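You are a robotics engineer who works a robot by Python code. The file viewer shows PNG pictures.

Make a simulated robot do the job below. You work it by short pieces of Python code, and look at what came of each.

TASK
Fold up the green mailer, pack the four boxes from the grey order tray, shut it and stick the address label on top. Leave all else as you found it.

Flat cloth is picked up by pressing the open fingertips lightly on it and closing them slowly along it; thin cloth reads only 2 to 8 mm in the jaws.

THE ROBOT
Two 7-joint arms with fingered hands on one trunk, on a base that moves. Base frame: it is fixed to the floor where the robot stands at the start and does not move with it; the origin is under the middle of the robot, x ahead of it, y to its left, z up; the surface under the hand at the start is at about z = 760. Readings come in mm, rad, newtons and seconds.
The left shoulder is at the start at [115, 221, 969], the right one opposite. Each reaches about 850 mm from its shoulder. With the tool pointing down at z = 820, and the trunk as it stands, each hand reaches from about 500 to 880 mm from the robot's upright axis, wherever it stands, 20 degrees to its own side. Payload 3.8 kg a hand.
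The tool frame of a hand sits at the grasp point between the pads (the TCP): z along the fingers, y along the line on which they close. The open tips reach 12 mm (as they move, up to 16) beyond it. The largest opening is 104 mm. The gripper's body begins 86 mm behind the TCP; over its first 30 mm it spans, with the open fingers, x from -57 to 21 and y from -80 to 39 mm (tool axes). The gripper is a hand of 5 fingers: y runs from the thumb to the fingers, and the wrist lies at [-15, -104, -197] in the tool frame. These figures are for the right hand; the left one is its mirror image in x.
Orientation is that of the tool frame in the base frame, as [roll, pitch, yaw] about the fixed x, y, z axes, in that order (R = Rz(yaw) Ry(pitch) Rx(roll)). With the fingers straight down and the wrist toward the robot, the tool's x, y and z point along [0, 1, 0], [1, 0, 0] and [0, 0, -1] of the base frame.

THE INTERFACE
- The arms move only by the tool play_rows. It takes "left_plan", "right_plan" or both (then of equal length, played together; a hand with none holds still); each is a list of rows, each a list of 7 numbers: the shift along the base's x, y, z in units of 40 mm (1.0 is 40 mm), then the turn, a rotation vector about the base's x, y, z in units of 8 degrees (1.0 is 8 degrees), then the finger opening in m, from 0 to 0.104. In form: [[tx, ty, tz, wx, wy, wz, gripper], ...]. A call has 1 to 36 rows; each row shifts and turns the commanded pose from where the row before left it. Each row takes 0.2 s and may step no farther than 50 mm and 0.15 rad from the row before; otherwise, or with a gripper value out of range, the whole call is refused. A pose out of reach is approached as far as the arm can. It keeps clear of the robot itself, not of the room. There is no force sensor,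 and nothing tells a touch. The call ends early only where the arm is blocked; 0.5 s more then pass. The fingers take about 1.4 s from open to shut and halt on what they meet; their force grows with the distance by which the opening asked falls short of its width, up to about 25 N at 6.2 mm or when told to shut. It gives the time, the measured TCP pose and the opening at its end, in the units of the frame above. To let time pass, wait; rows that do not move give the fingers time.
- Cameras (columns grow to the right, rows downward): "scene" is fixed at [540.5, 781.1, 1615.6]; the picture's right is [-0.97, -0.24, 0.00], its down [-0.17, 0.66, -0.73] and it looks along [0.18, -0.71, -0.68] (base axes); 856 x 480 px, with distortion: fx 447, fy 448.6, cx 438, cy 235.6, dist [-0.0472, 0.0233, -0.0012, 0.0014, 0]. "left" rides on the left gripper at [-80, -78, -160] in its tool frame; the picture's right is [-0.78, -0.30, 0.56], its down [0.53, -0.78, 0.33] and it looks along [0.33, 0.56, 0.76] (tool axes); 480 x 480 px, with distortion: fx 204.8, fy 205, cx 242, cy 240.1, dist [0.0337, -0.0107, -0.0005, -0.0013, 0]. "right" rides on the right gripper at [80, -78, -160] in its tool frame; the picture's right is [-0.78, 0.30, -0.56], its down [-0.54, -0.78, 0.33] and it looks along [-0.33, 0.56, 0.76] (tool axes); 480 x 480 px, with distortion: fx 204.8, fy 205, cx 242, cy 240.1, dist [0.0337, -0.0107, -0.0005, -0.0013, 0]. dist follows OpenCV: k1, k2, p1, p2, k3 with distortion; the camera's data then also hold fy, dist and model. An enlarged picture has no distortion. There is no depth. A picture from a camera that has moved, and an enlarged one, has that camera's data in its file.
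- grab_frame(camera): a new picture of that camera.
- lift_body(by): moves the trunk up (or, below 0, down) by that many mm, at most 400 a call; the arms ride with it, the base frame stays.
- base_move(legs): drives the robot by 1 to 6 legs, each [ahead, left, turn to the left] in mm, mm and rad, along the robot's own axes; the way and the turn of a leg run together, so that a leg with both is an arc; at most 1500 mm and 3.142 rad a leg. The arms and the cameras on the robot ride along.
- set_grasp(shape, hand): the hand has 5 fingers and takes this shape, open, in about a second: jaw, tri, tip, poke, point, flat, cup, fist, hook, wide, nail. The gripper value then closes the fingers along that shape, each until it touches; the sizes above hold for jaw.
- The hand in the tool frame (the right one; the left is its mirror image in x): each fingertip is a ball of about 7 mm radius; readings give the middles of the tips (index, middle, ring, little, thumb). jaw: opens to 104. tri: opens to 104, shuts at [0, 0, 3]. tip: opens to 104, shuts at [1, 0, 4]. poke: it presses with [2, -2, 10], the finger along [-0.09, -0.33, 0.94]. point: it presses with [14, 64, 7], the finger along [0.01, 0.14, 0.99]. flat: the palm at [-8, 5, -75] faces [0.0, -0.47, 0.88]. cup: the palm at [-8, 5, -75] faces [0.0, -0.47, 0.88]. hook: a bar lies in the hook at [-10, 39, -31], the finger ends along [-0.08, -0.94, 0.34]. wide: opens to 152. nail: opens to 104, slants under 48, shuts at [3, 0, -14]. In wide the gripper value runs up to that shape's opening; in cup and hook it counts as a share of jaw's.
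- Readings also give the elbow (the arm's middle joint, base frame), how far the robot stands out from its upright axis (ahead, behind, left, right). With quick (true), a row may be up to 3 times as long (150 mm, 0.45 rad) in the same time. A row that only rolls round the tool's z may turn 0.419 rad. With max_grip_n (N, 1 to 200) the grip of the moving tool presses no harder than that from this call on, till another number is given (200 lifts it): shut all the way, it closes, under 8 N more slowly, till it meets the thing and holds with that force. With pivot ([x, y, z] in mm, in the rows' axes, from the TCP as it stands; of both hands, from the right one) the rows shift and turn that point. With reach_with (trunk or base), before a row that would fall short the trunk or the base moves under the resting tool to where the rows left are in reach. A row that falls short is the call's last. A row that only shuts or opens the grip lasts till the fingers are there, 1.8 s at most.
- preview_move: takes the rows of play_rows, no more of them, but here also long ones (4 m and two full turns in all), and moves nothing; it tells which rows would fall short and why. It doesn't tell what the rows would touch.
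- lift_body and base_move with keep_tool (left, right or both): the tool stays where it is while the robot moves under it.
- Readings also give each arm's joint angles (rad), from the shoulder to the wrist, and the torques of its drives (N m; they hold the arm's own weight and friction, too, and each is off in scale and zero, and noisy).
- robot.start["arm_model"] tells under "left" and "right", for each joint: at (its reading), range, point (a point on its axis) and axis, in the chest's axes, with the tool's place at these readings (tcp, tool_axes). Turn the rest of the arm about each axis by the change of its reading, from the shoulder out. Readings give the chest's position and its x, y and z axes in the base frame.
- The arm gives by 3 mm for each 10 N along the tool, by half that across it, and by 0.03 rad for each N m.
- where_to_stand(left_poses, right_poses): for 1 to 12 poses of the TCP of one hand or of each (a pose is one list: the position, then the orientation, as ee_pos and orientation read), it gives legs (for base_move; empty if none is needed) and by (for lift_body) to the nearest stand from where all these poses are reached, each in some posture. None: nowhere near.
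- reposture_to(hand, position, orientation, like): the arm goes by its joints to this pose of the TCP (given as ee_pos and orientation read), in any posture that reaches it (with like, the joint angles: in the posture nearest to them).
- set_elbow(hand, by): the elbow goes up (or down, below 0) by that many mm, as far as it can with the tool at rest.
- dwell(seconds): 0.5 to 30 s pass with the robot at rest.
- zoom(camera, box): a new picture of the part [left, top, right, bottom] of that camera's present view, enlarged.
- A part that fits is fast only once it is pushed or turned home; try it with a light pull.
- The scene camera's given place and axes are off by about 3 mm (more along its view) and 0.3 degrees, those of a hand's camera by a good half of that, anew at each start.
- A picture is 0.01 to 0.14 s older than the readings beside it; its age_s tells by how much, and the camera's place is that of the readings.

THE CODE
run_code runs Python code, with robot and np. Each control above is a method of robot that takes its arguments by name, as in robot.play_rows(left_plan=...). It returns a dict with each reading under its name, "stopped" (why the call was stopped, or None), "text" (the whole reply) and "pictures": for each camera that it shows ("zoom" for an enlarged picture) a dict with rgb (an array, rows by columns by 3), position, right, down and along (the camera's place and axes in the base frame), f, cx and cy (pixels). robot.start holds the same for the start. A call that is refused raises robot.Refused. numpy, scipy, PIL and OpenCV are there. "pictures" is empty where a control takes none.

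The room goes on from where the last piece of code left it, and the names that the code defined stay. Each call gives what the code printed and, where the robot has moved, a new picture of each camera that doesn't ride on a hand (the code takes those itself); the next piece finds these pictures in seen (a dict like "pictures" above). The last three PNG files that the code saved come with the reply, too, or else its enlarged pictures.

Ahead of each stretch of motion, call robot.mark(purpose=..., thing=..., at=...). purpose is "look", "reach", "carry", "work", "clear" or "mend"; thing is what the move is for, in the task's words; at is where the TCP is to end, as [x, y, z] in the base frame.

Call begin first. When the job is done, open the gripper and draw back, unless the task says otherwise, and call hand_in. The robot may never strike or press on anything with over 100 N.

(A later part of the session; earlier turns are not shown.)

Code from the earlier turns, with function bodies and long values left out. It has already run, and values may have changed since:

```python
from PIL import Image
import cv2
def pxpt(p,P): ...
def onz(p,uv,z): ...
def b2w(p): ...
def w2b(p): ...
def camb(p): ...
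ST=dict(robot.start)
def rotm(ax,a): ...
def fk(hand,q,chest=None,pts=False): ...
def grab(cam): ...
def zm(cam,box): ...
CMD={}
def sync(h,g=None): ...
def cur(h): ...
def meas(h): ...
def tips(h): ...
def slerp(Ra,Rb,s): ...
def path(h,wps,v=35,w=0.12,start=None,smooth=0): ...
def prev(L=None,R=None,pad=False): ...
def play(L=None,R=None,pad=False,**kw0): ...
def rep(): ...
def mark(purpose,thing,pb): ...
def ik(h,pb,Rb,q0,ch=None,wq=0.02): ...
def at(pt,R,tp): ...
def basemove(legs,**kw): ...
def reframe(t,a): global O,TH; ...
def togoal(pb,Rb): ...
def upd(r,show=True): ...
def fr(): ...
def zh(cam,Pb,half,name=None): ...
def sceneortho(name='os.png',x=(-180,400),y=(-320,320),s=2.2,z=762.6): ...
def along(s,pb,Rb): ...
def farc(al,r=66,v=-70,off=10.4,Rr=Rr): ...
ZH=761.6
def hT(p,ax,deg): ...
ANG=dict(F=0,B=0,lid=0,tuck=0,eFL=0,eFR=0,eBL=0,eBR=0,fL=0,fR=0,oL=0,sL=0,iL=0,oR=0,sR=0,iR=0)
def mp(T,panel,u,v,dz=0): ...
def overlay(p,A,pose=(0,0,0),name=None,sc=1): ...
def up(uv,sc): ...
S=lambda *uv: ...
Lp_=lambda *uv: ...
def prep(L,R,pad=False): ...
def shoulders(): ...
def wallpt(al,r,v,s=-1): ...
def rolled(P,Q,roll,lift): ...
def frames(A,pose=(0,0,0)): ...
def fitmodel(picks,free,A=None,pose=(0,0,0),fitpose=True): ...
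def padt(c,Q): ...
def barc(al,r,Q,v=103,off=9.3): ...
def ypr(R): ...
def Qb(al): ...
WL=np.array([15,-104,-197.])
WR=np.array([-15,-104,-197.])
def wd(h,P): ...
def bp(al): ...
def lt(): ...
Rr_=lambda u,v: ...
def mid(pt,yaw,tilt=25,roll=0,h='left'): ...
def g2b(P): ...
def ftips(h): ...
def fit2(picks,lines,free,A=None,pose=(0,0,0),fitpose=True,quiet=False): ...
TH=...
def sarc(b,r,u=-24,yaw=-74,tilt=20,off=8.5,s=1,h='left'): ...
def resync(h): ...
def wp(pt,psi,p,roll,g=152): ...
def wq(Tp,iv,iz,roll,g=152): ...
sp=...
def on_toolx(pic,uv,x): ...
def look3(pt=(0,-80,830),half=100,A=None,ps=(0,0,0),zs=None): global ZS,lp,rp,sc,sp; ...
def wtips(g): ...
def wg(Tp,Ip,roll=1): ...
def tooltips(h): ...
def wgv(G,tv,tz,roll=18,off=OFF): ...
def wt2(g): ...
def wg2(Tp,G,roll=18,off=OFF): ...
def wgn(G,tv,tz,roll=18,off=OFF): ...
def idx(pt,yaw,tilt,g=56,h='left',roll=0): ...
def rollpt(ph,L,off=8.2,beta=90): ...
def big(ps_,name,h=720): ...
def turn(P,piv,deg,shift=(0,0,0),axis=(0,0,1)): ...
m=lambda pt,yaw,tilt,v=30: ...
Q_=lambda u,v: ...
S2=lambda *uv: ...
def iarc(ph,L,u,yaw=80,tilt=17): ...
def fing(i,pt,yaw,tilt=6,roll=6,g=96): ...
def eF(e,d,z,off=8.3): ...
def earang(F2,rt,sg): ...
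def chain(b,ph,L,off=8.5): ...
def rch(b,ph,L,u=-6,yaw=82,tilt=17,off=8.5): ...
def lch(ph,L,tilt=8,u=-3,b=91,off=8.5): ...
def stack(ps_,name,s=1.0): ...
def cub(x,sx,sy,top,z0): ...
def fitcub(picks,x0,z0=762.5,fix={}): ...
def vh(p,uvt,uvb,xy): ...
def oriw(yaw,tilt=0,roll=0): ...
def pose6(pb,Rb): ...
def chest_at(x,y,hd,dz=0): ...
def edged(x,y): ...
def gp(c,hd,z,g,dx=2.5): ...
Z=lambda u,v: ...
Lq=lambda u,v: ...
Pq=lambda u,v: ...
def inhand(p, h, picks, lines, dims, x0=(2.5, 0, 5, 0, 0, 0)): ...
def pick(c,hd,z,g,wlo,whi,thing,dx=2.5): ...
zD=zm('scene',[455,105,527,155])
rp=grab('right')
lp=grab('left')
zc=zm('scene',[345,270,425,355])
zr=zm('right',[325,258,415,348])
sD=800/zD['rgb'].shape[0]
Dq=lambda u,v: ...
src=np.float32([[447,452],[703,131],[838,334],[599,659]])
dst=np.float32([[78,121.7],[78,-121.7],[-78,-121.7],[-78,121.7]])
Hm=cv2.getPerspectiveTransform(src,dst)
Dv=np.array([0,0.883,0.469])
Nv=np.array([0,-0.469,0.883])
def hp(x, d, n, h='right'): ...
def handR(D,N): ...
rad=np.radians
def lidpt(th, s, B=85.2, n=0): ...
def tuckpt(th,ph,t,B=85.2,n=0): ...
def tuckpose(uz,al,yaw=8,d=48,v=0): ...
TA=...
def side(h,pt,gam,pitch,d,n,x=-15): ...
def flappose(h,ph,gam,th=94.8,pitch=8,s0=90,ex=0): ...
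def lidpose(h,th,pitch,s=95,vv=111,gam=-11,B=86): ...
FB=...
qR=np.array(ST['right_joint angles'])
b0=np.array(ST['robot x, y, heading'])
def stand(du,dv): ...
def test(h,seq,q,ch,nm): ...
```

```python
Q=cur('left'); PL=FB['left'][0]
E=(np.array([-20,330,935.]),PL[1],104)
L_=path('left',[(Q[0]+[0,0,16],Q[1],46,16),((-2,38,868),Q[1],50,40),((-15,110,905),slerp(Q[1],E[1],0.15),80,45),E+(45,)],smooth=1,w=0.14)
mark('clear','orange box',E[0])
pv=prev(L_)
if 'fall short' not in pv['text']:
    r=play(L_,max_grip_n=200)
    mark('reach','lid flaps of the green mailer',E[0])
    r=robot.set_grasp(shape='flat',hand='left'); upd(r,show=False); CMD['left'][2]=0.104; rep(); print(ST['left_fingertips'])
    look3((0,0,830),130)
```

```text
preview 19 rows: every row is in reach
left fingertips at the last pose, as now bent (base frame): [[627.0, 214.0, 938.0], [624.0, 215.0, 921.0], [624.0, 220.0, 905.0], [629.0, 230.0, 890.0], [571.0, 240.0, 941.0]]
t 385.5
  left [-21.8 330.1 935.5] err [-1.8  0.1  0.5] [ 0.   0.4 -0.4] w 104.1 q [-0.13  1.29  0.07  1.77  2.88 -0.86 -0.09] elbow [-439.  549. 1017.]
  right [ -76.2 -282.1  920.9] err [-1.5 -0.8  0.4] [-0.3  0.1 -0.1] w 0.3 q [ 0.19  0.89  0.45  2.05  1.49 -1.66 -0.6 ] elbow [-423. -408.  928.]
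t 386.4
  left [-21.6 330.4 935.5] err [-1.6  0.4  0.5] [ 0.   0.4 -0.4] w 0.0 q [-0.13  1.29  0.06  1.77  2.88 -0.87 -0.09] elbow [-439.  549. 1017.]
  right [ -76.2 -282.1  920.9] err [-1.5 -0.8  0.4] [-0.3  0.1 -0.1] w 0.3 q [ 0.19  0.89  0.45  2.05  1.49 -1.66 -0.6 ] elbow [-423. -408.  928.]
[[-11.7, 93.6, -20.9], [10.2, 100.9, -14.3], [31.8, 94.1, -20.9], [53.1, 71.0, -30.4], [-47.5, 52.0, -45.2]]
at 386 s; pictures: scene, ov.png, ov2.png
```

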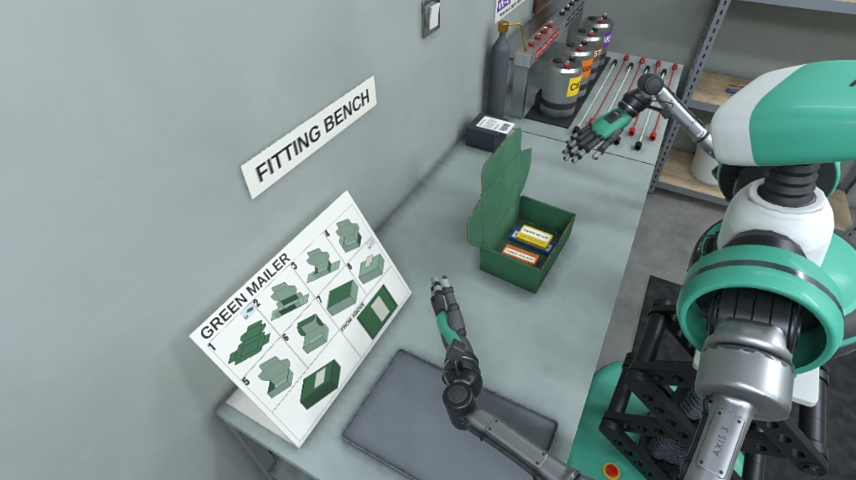

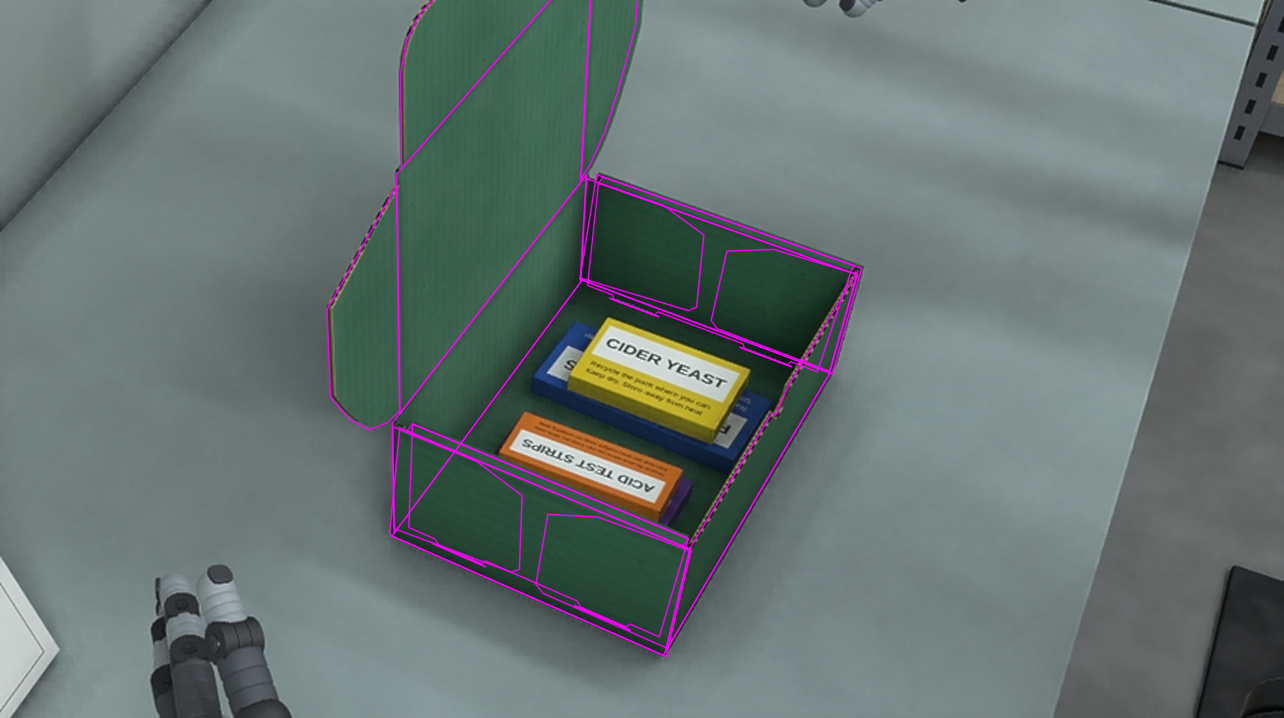

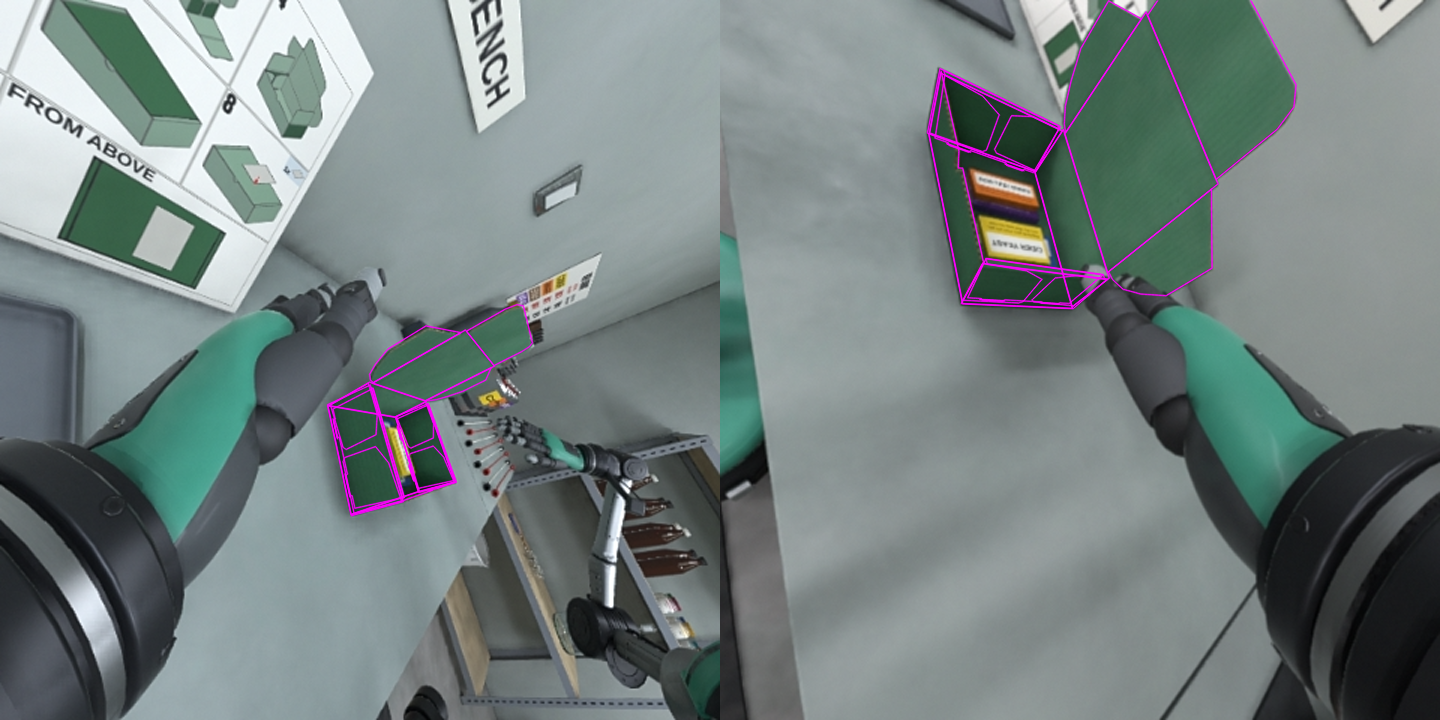

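```python
p,Q=meas('left'); c=p+Q@hp(0,0,-70,'left')
zq=zh('scene',c,40); im=cv2.resize(np.asarray(zq['rgb']),None,fx=2,fy=2,interpolation=cv2.INTER_CUBIC); cb=camb(zq)
print('view dir in tool',((c-cb['position'])/np.linalg.norm(c-cb['position']))@Q, 'dn',[((c-cb['position'])/np.linalg.norm(c-cb['position']))@Q@v_ for v_ in (Dv,Nv)])
for x_,col in ((11,(255,0,255)),):
  for n_ in (-50,-60,-70,-80):
    P=np.array([p+Q@hp(x_,d_,n_,'left') for d_ in range(-100,101,20)]); uv=(pxpt(cb,P)+.5)*2-.5
    for q_,d_ in zip(uv,range(-100,101,20)):
        cv2.circle(im,tuple(int(a) for a in q_),2,col,-1)
        if n_==-50: cv2.putText(im,str(d_),(int(q_[0])+12,int(q_[1])),0,0.5,(255,255,0),1)
Image.fromarray(im[:,500:1250]).save('a.png')
for h in ('left','right'): print(h,[(round(t[0]),round(np.dot(t,Dv)),round(np.dot(t,Nv))) for t in np.array(ST[h+'_fingertips'])])
```

```text
view dir in tool [0.74374202 0.48064815 0.46456987] dn [np.float64(0.6422955831184746), np.float64(0.1847912156723832)]
left [(-12, 73, -62), (10, 82, -60), (32, 73, -63), (53, 48, -60), (-48, 25, -64)]
right [(12, 73, -67), (-11, 84, -68), (-33, 75, -66), (-54, 49, -68), (40, 28, -68)]
at 386 s; pictures: a.png
```

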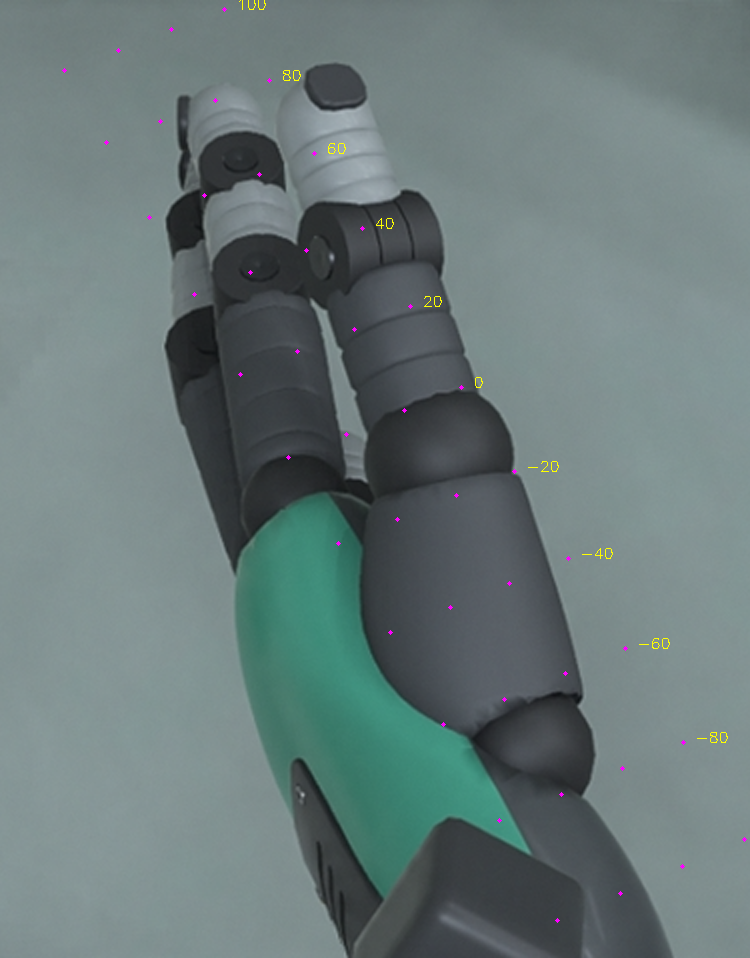

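```python
b0=np.array(ST['robot x, y, heading']); tx,ty,th=stand(-55,-115)
hm=(b0[2]+th)/2; d=np.array([tx,ty])-b0[:2]
leg=[float(d[0]*np.cos(hm)+d[1]*np.sin(hm)),float(-d[0]*np.sin(hm)+d[1]*np.cos(hm)),0.0]
print(leg); sync('left',0.104); sync('right',0.104)
mark('reach','lid of the green mailer',cur('right')[0]+[-55,-115,0])
r=basemove([leg])
print(round(edged(*ST['robot x, y, heading'][:2])),shoulders())
for h in ('left','right'): print(h,(tips(h)-ftips(h)).mean(0).round(1),[(round(t[0]),round(np.dot(t,Dv)),round(np.dot(t,Nv))) for t in np.array(ST[h+'_fingertips'])])
```

```text
[-54.56277168417984, -115.20808975996462, 0.0]
None [ 49.4  109.3   -0.31] [  4.9  -35.2   -0.41]
t 388.4
  left [ -4.8 135.1 936.6] err [-9.3  6.3  1.1] [ 0.  -0.2 -0. ] w 0.0 q [-0.1   1.29  0.04  1.76  2.87 -0.87 -0.08] elbow [-390.  391. 1019.]
  right [-119.  -468.4  923.6] err [-8.1  6.7  2.7] [-0.2 -0.4  0.1] w 0.3 q [ 0.2   0.89  0.43  2.04  1.49 -1.66 -0.6 ] elbow [-468. -561.  930.]
269 [array([-422.,  164., 1089.]), array([-472., -274., 1110.])]
left [-2.4  1.4  0.2] [(-12, 73, -62), (12, 85, -67), (33, 75, -67), (55, 49, -62), (-41, 28, -68)]
right [0.5 4.7 1.8] [(12, 73, -67), (-11, 84, -68), (-33, 75, -66), (-54, 49, -68), (40, 28, -68)]
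at 388 s; pictures: scene
```

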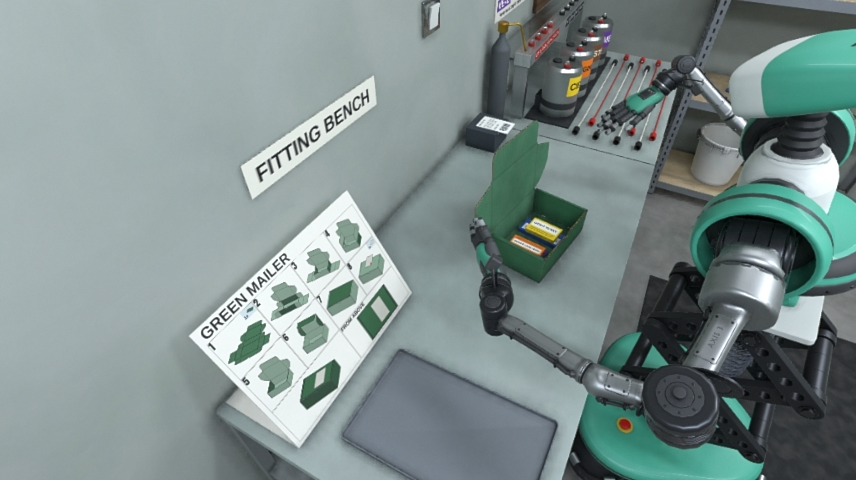

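```python
print(r['text'][:300]); print(ST['chest position'],ST['chest axes'],ST['left_joint torques'])
look3((0,-20,870),150); big([sp],'a.png',718); big([lp,rp],'b.png',720)
zbase=zm('scene',[540,300,856,480]); big([zbase],'z1.png',720)
print(tips('left').round(0))
```

```text
time_s: 388.4
left_ee_pos: [558.6, 40.2, 936.6]
left_orientation: [-1.458, 1.427, 2.723]
left_width: 0.0
left_shape: flat
left_fingertips: [[-11.7, 93.6, -20.9], [11.9, 106.3, -19.1], [32.8, 97.4, -24.0], [54.7, 72.1, -32.2], [-41.0, 56.5, -47.0]]
left_joint angles: [-0.098, 1.288, 0.038, 1.758, 2.8
[46.3, -20.3, 1115.0] [[0.8954, -0.3968, -0.2021], [0.4004, 0.916, -0.0243], [0.1948, -0.0592, 0.9791]] [6.76, 10.51, 7.5, 1.34, 0.63, -0.27, -0.07]
[[ 92. 134. 935.]
 [100. 130. 909.]
 [ 90. 137. 890.]
 [ 64. 151. 872.]
 [ 66. 167. 968.]]
at 388 s; pictures: a.png, b.png, z1.png
```

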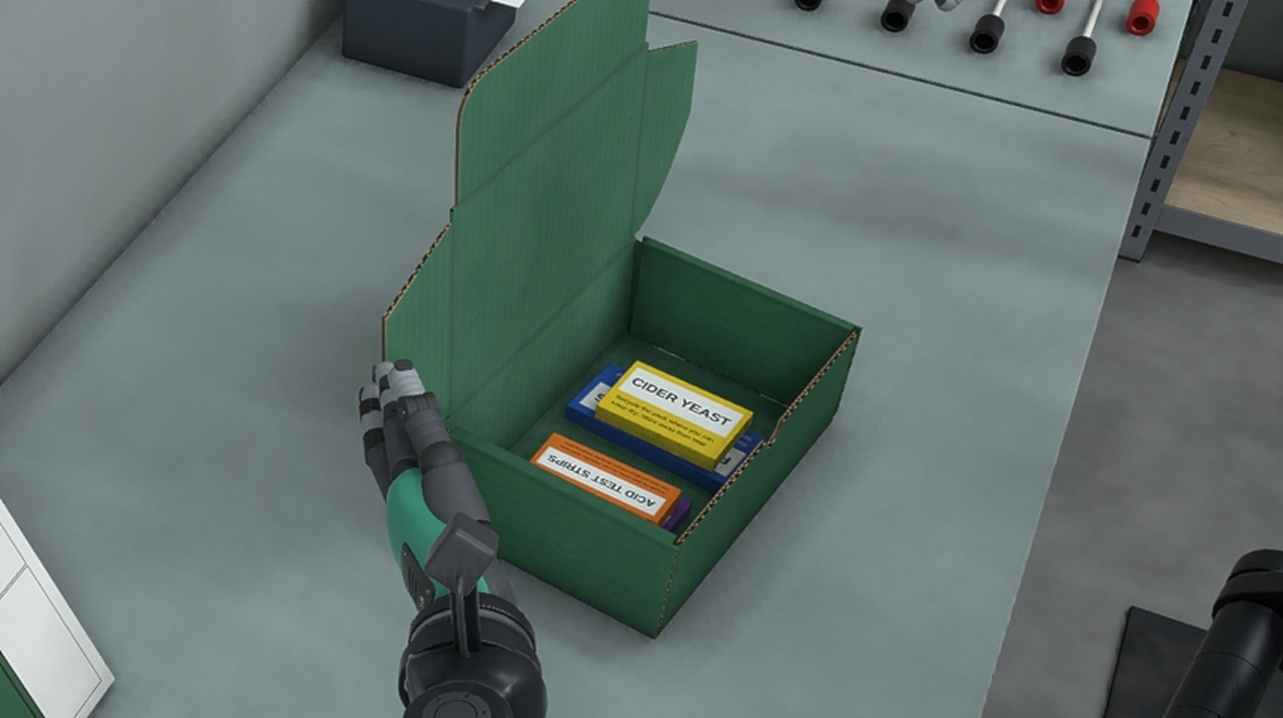

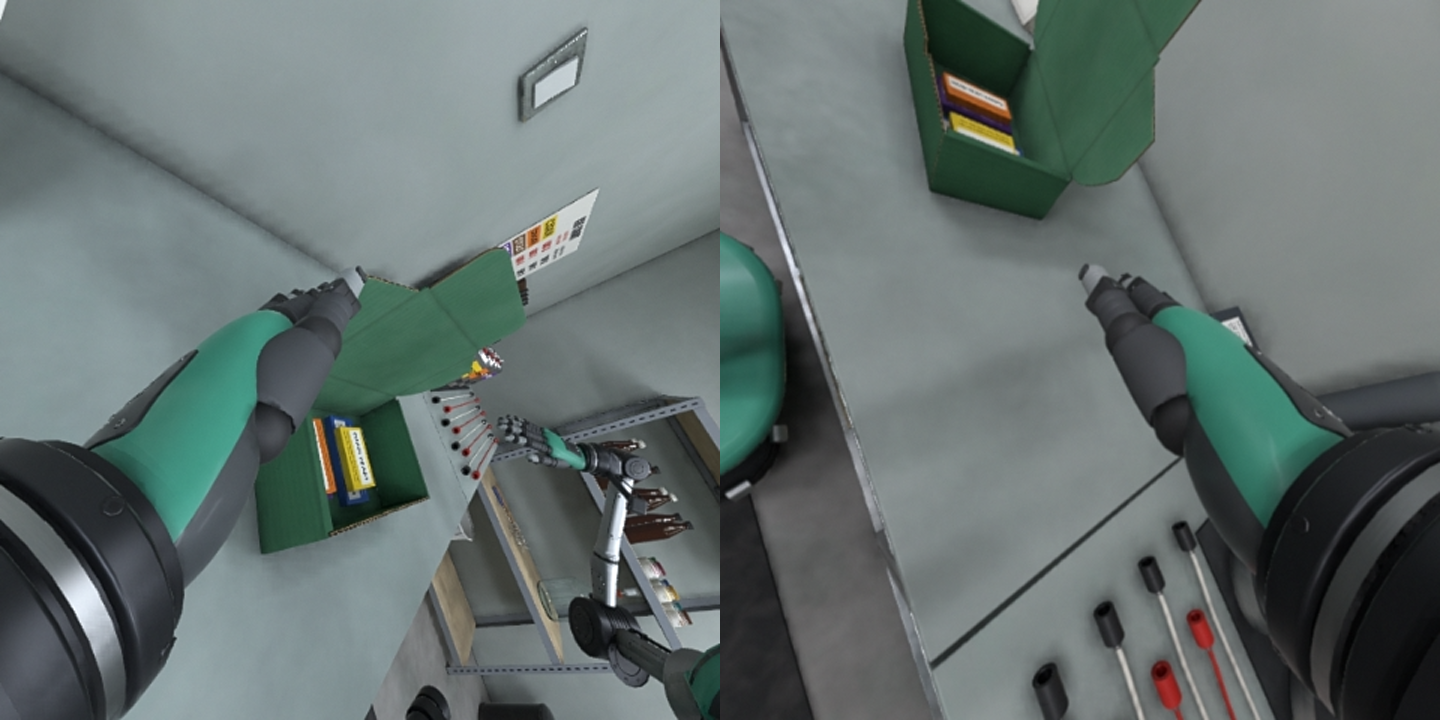

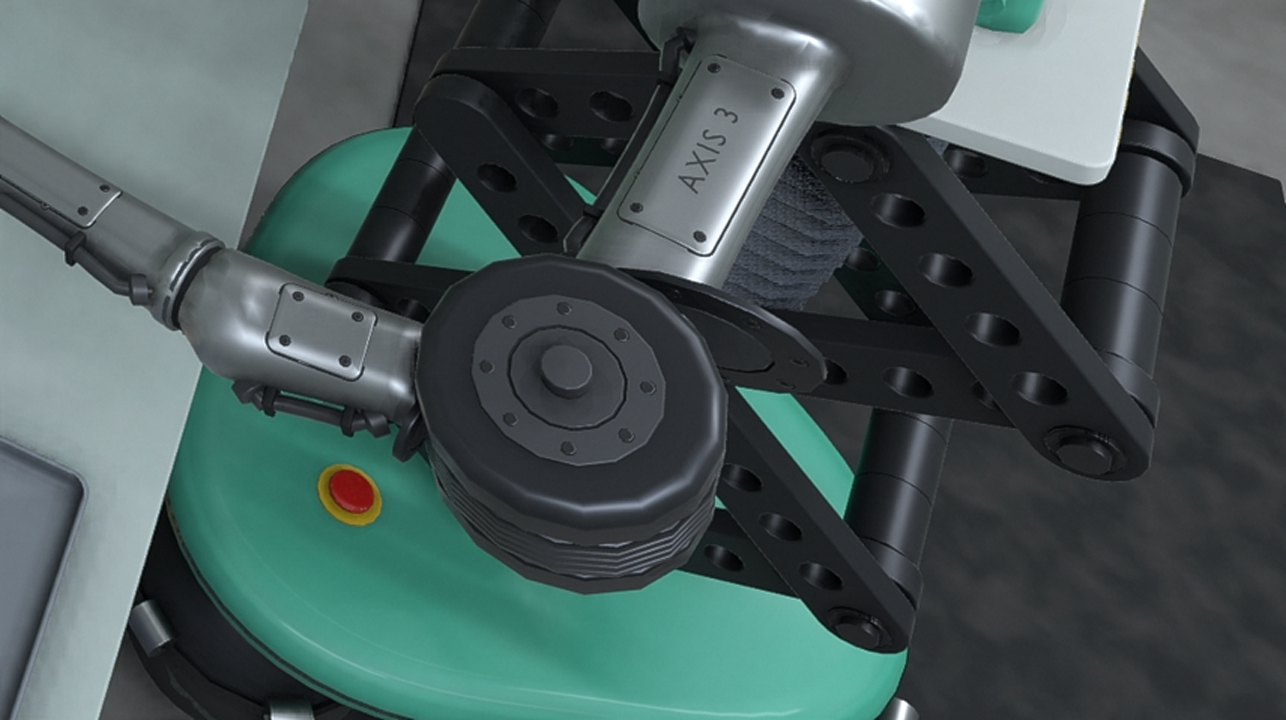

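```python
pk=[(sp,S(655,638),'oL',-78,120.5),(sp,S(676,547),'oL',-78,199.4),(sp,S(861,328),'oR',-78,-199.4),(sp,S(383,318),'fL',273,178),(sp,S(451,210),'lid',304,110),(sp,S(697,41),'fR',273,-178),(sp,S(648,41),'lid',304,-110),(sp,S(645,237),'oR',78,-199.4),
    (lp,S(263,554),'oL',-78,120.5),(lp,S(429,497),'oR',-78,-199.4),(lp,S(330,541),'oL',-78,199.4),(lp,S(368,276),'fL',273,178),
    (rp,Rr_(930,191),'oR',-78,-120.5),(rp,Rr_(1043,219),'oR',78,-120.5),(rp,Rr_(1154,140),'fR',273,-178),(rp,Rr_(1160,61),'lid',304,-110)]
A,ps=fit2(pk,[],['B','lid','fL','fR'],pose=(-5,-35,-7))
```

```text
pose [ -8.  -45.1  -6.5] {'B': 86.0, 'lid': -0.7, 'fL': 3.5, 'fR': 1.3} res [0.4 0.8 0.5 2.5 0.6 0.6 1.1 1.4 0.3 4.5 2.5 5.1 0.3 2.5 0.9 0.2] []
at 388 s; pictures: none, as the robot has not moved
```

```python
reframe(ps[:2],np.radians(ps[2])); print(shoulders()); rep()
def tuckpose(uz,al,yaw=10,d=48,v=0,n=-60):
    D=np.array([np.cos(rad(al))*np.cos(rad(yaw)),np.cos(rad(al))*np.sin(rad(yaw)),-np.sin(rad(al))])
    N=np.cross([0,1,0],D); N=N if N[2]<0 else -N
    Q=handR(D,N); return (at((uz[0],v,uz[1]),Q,hp(-11,d,n)),Q,104)
TA=[tuckpose((116,1065),22),tuckpose((101,1060),22),tuckpose((60,1057),16),tuckpose((36,1048),7),tuckpose((20,1025),-6),tuckpose((12,992),-18),tuckpose((14,967),-26)]
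def flappose(h,ph,gam,th=94.8,pitch=8,s0=92,ex=0):
    uz=lidpt(th,s0,n=-68*np.sin(rad(ph))); return side(h,(uz[0],109.8+68*np.cos(rad(ph))+ex,uz[1]),gam,pitch,50,-60,x=-11)
def flaptip(h,w,vv,gam,th=94.8,pitch=8,s0=92):
    uz=lidpt(th,s0,n=-w); return side(h,(uz[0],vv,uz[1]),gam,pitch,84,-67.5,x=-11)
FB={h:[flappose(h,-12,30,ex=4),flappose(h,20,18),flappose(h,45,5),flappose(h,70,0),flaptip(h,42,110.7,0)] for h in ('left','right')}
def jawside(h,th,psi=20,g=56,s=112,wth=50,vth=116,B=85.5):
    # thumb tip on the flap's outer face, fingers behind the lid; the hand turns with the lid
    sg=1 if h=='left' else -1; p=rad(psi); Ry=rotm([0,1,0],rad(th-90))
    y=Ry@np.array([np.cos(p),-sg*np.sin(p),0]); z=Ry@np.array([-np.sin(p),-sg*np.cos(p),0]); Q=np.stack([np.cross(y,z),y,z],1)
    uz=lidpt(th,s,B,n=-wth); return (at((uz[0],sg*vth,uz[1]),Q,(0,-g/2-7,3.3)),Q,g)
qL=np.array(ST['left_joint angles']); qR=np.array(ST['right_joint angles'])
q=test('right',TA,qR,None,'a'); q=test('right',FB['right'],q,None,'b'); test('right',[jawside('right',t) for t in (94,70,45)],q,None,'j')
q=test('left',FB['left'],[0.6,0.4,-0.3,1.5,1.3,-1,0],None,'b'); test('left',[jawside('left',t) for t in (94,70,45)],q,None,'j')
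```

```text
frame [ 501.8 -130.9    0. ] -23.86 edge [array([-208., -172.,  760.]), array([-264.,  123.,  760.])]
[array([-435.,  161., 1089.]), array([-435., -281., 1110.])]
t 388.4
  left [-17.3 179.4 936.6] err [-10.    5.1   1.1] [ 0.1 -0.2 -0. ] w 0.0 q [-0.1   1.29  0.04  1.76  2.87 -0.87 -0.08] elbow [-429.  390. 1019.]
  right [ -62.1 -433.2  923.6] err [-8.8  5.7  2.7] [-0.1 -0.4  0.1] w 0.3 q [ 0.2   0.89  0.43  2.04  1.49 -1.66 -0.6 ] elbow [-399. -565.  930.]
   a right [  48.    3. 1028.] wd 448 [ 1.17 -0.13 -0.6   1.73  0.19 -1.89  0.64] 0.0 0.0 elb [-182. -233.  969.]
   a right [  33.    3. 1023.] wd 435 [ 1.14 -0.12 -0.61  1.79  0.18 -1.92  0.66] 0.0 0.0 elb [-187. -235.  960.]
   a right [  -4.    3. 1013.] wd 385 [ 1.04 -0.07 -0.71  2.    0.1  -1.93  0.72] 0.0 0.0 elb [-202. -250.  935.]
   a right [-20.   3. 995.] wd 348 [ 0.95  0.03 -0.85  2.15 -0.04 -1.83  0.78] 0.0 0.0 elb [-219. -278.  912.]
   a right [-23.   3. 960.] wd 327 [ 0.86  0.19 -1.05  2.23 -0.31 -1.61  0.91] 0.0 0.0 elb [-243. -322.  892.]
   a right [-16.   3. 920.] wd 342 [ 0.79  0.31 -1.23  2.17 -0.63 -1.42  1.12] 0.0 0.0 elb [-264. -354.  883.]
   a right [ -3.   3. 891.] wd 373 [ 0.78  0.34 -1.32  2.05 -0.86 -1.33  1.3 ] 0.0 0.0 elb [-271. -363.  881.]
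   b right [  34. -153.  951.] wd 411 [ 0.35 -0.07  0.23  1.9   1.27 -1.29  0.64] 0.0 0.0 elb [-361. -282.  826.]
   b right [   4. -132.  954.] wd 339 [ 0.12 -0.21  0.15  2.19  1.   -1.15  0.73] 0.0 0.0 elb [-425. -240.  820.]
   b right [ -10. -102.  954.] wd 294 [-0.09 -0.39 -0.05  2.36  0.63 -0.96  0.78] 0.0 0.0 elb [-482. -180.  838.]
   b right [-21. -73. 955.] wd 284 [-0.21 -0.4  -0.25  2.39  0.38 -0.79  0.88] 0.0 0.0 elb [-513. -172.  848.]
   b right [-33. -43. 958.] wd 283 [-0.27 -0.4  -0.37  2.4   0.25 -0.73  0.94] 0.0 0.0 elb [-527. -169.  855.]
   j right [  75. -107.  953.] wd 510 [ 0.68 -0.09  0.21  1.42  1.38 -1.47  0.39] 0.0 0.0 elb [-273. -272.  866.]
   j right [  29. -107.  940.] wd 485 [ 0.54 -0.14  0.24  1.55  1.48 -1.5  -0.04] 0.0 0.0 elb [-309. -259.  846.]
   j right [  -8. -107.  908.] wd 480 [ 0.44 -0.18  0.27  1.57  1.59 -1.58 -0.55] 0.0 0.0 elb [-336. -248.  836.]
   b left [ 34. 153. 951.] wd 440 [ 0.34  0.52  0.24  1.77  1.74 -1.18  0.62] 0.0 0.0 elb [-370.  299.  838.]
   b left [  4. 132. 954.] wd 360 [ 0.1   0.42  0.31  2.11  1.49 -1.    0.81] 0.0 0.0 elb [-431.  276.  819.]
   b left [-10. 102. 954.] wd 293 [-0.04  0.22  0.26  2.36  1.04 -0.9   1.02] 0.0 0.0 elb [-471.  220.  803.]
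   b left [-21.  73. 955.] wd 263 [-0.1   0.09  0.15  2.47  0.77 -0.88  1.09] 0.0 0.0 elb [-491.  178.  801.]
   b left [-33.  43. 958.] wd 249 [-0.14  0.03  0.05  2.51  0.65 -0.87  1.1 ] 1.1 0.0 elb [-502.  156.  803.]
   j left [ 75. 107. 953.] wd 528 [ 0.76  0.19  0.3   1.31  1.52 -1.65  0.39] 0.0 0.0 elb [-256.  215.  862.]
   j left [ 29. 107. 940.] wd 502 [ 0.63  0.13  0.38  1.46  1.62 -1.68  0.01] 0.0 0.0 elb [-287.  198.  838.]
   j left [ -8. 107. 908.] wd 497 [ 0.54  0.07  0.44  1.49  1.71 -1.77 -0.46] 0.0 0.0 elb [-310.  183.  824.]
at 388 s; pictures: none, as the robot has not moved
```

```python
sync('left',0.104); sync('right',0.104)
def flappose(h,ph,gam,th=94.8,pitch=-8,s0=92,ex=0,d=50):
    uz=lidpt(th,s0,n=-68*np.sin(rad(ph))); return side(h,(uz[0],109.8+68*np.cos(rad(ph))+ex,uz[1]),gam,pitch,d,-60,x=-11)
def flaptip(h,w,vv,gam,th=94.8,pitch=-8,s0=92):
    uz=lidpt(th,s0,n=-w); return side(h,(uz[0],vv,uz[1]),gam,pitch,84,-67.5,x=-11)
T0=tuckpose((110,1069),22,yaw=12,v=-8); Tpre=tuckpose((40,1105),18,yaw=20,v=-45)
R_=path('right',[(np.array([-50,-260,1010.]),slerp(cur('right')[1],Tpre[1],0.5),104,48),Tpre+(45,),T0+(25,)],smooth=1)
LR=flappose('left',-8,30,ex=28)
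L_=path('left',[(cur('left')[0]+[0,22,0],cur('left')[1],104,12),LR+(8,)],smooth=1)
mark('reach','tuck flap of the lid',T0[0])
pv=prev(L_,R_,pad=True)
if 'fall short' not in pv['text']:
    r=play(L_,R_,pad=True)
    for h in ('left','right'): print(h,(tips(h)-ftips(h)).mean(0).round(1))
    look3((30,0,930),150)
```

```text
preview 14 rows: every row is in reach
left fingertips at the last pose, as now bent (base frame): [[690.0, -1.0, 955.0], [704.0, -10.0, 935.0], [701.0, -3.0, 912.0], [684.0, 15.0, 888.0], [665.0, 39.0, 980.0]]
right fingertips at the last pose, as now bent (base frame): [[628.0, -170.0, 1066.0], [633.0, -195.0, 1060.0], [618.0, -214.0, 1062.0], [591.0, -231.0, 1071.0], [594.0, -135.0, 1086.0]]
t 391.7
  left [ 28.4 175.9 930.6] err [ 2.3 -2.3 -0.8] [0.  0.4 0.3] w 0.0 q [ 0.18  0.87  0.05  1.63  2.48 -0.95 -0.11] elbow [-408.  334.  914.]
  right [  43.1   -7.8 1029.8] err [ 1.5 -1.3 -2.5] [-0.   0.1 -0. ] w 0.3 q [ 1.59  0.25 -1.07  1.8   0.78 -1.69  1.13] elbow [-142. -374. 1065.]
left [ 0.1 -0.7 -1.3]
right [ 1.7  3.2 -1. ]
at 392 s; pictures: scene, ov.png, ov2.png
```

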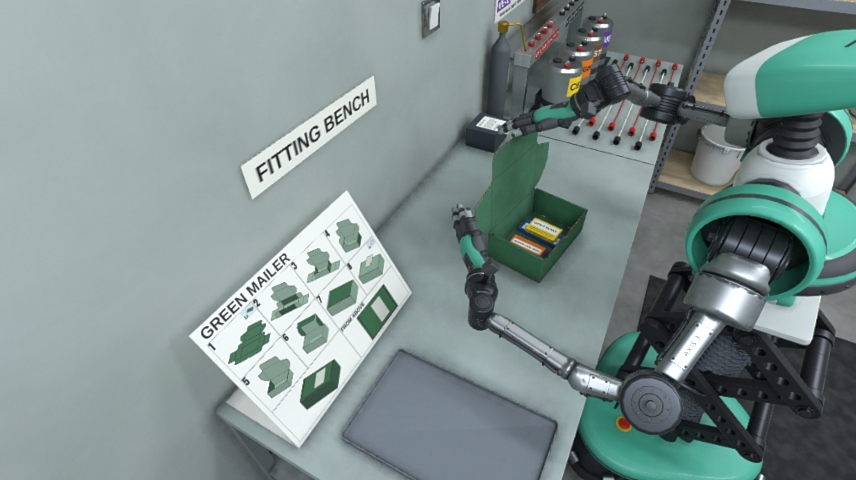

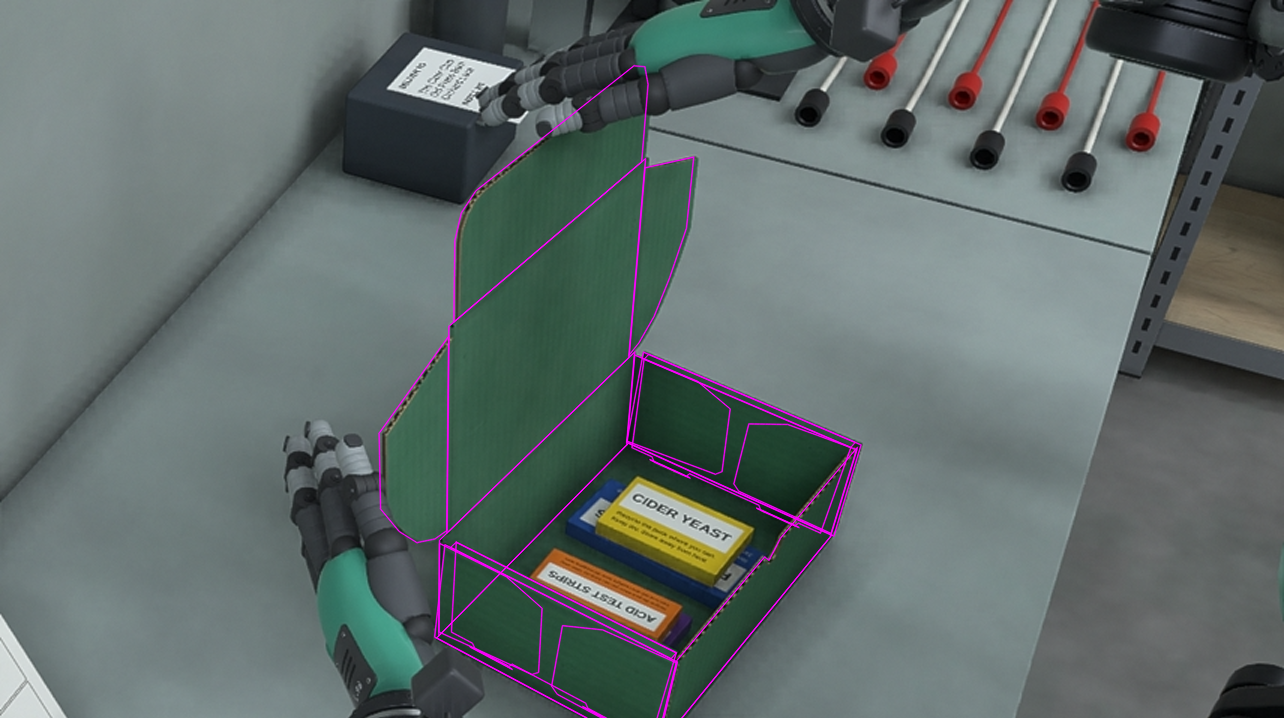

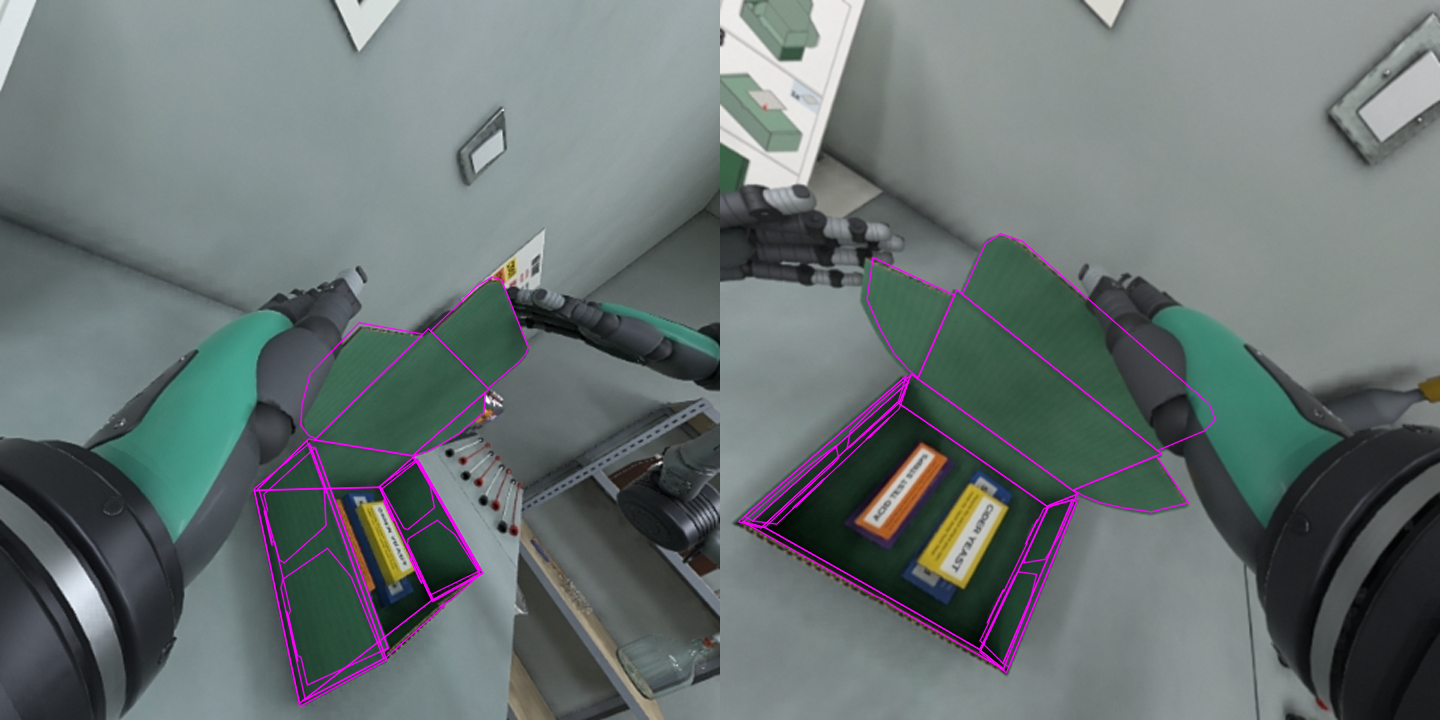

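```python
tp_=lambda uz,al: tuckpose(uz,al,yaw=12,v=-8)
off=cur('right')[0]-meas('right')[0]; print(off)
W=[tp_((94,1061),22)+(14,),tp_((60,1057),17)+(17,),tp_((36,1048),9)+(14,),tp_((24,1032),0)+(10,)]
W=[(w_[0]+off*0.6,)+w_[1:] for w_ in W]
R_=path('right',W,smooth=1)
mark('work','tuck flap of the lid',R_[-1][0])
pv=prev(R=R_)
if 'fall short' not in pv['text']:
    r=play(R=R_)
    A=dict(ANG,lid=7,tuck=48)
    look3((30,0,930),150,A)
```

```text
[-1.45871172  1.30196898  2.54170013]
preview 9 rows: every row is in reach
right fingertips at the last pose, as now bent (base frame): [[547.0, -134.0, 1039.0], [553.0, -158.0, 1039.0], [539.0, -178.0, 1038.0], [511.0, -194.0, 1040.0], [509.0, -97.0, 1040.0]]
t 394.0
  left [ 26.3 174.3 932.1] err [ 0.2 -3.9  0.7] [-0.   0.2  0.3] w 0.0 q [ 0.18  0.87  0.05  1.64  2.48 -0.95 -0.11] elbow [-409.  338.  914.]
  right [-28.4  -7.6 982.6] err [-2.3 -1.1  9.1] [ 0.3 -2.4 -0. ] w 0.3 q [ 1.58  0.36 -1.46  2.26  0.26 -1.71  1.49] elbow [-155. -408. 1052.]
at 394 s; pictures: scene, ov.png, ov2.png
```

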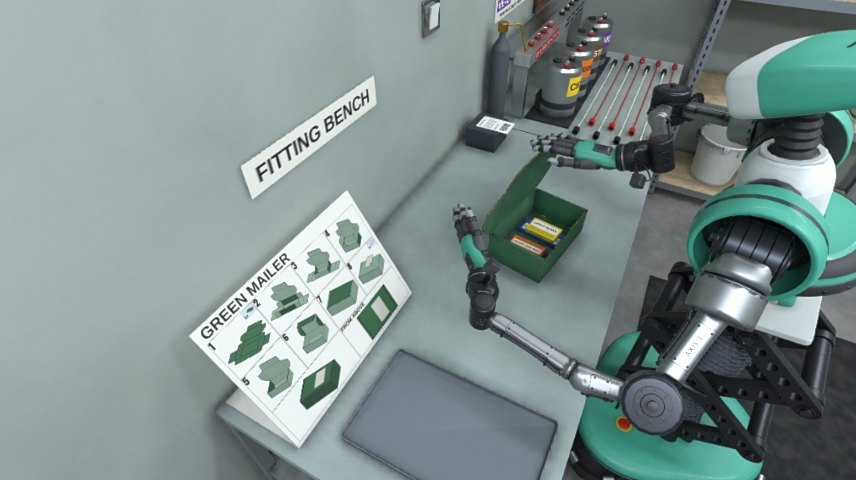

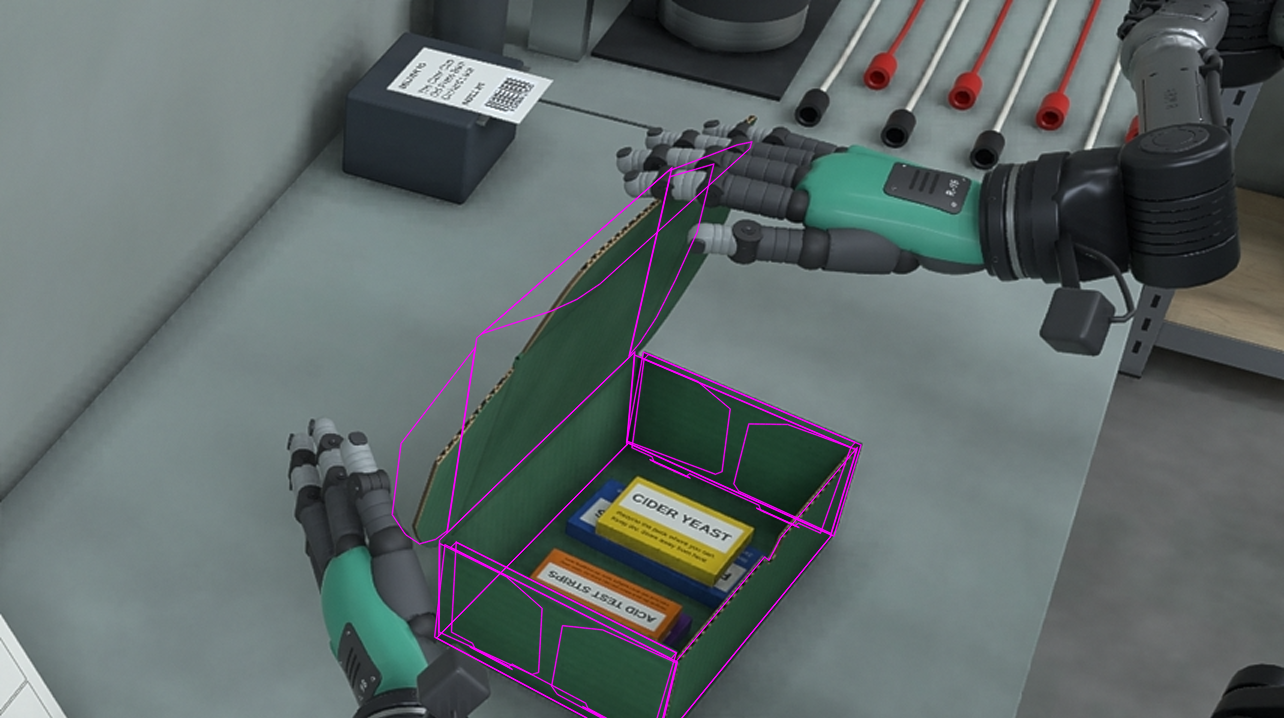

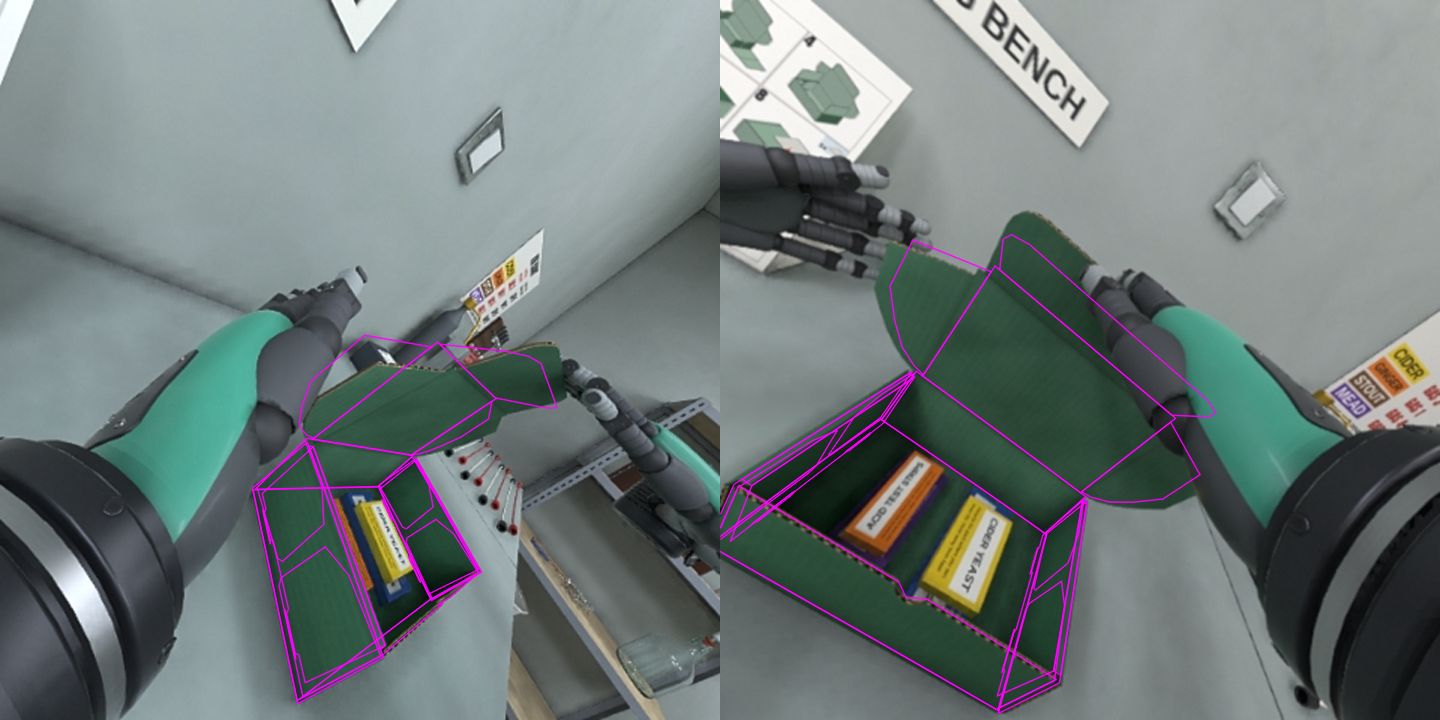

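```python
big([sp],'a.png',718); big([lp,rp],'b.png',720)
pk=[(sp,S(514,358),'lid',304,110),(sp,S(436,463),'fL',273,178),(sp,S(415,527),'fL',220,178),(lp,S(417,366),'lid',304,110),(lp,S(368,362),'fL',273,178),(rp,Rr_(893,241),'fL',273,178),(rp,Rr_(994,271),'lid',304,110)]
ln=[(sp,S(610,244),'tuck',(376.5,85),(376.5,-85)),(sp,S(655,203),'tuck',(376.5,85),(376.5,-85)),(rp,Rr_(1050,222),'tuck',(376.5,85),(376.5,-85)),(rp,Rr_(1085,260),'tuck',(376.5,85),(376.5,-85)),(lp,S(560,355),'tuck',(376.5,85),(376.5,-85))]
A,ps=fit2(pk,ln,['lid','tuck','fL'],A=dict(ANG,lid=20,tuck=5),fitpose=False)
print(tips('right').round(1),ST['right_joint torques'])
```

```text
pose [0. 0. 0.] {'lid': 14.0, 'tuck': 18.1, 'fL': 6.3} res [ 6.2  1.   0.6 24.8  5.1  1.7  7.3] [-0.6 -0.1  2.7 -0.2  1.5]
[[  38.5   19.6 1055.7]
 [  53.2   -1.2 1053.6]
 [  50.2  -24.1 1057.1]
 [  29.   -51.  1056.2]
 [ -12.2   36.8 1051.6]] [6.61, 0.34, 0.61, -0.98, 1.86, 0.01, 0.23]
at 394 s; pictures: a.png, b.png
```

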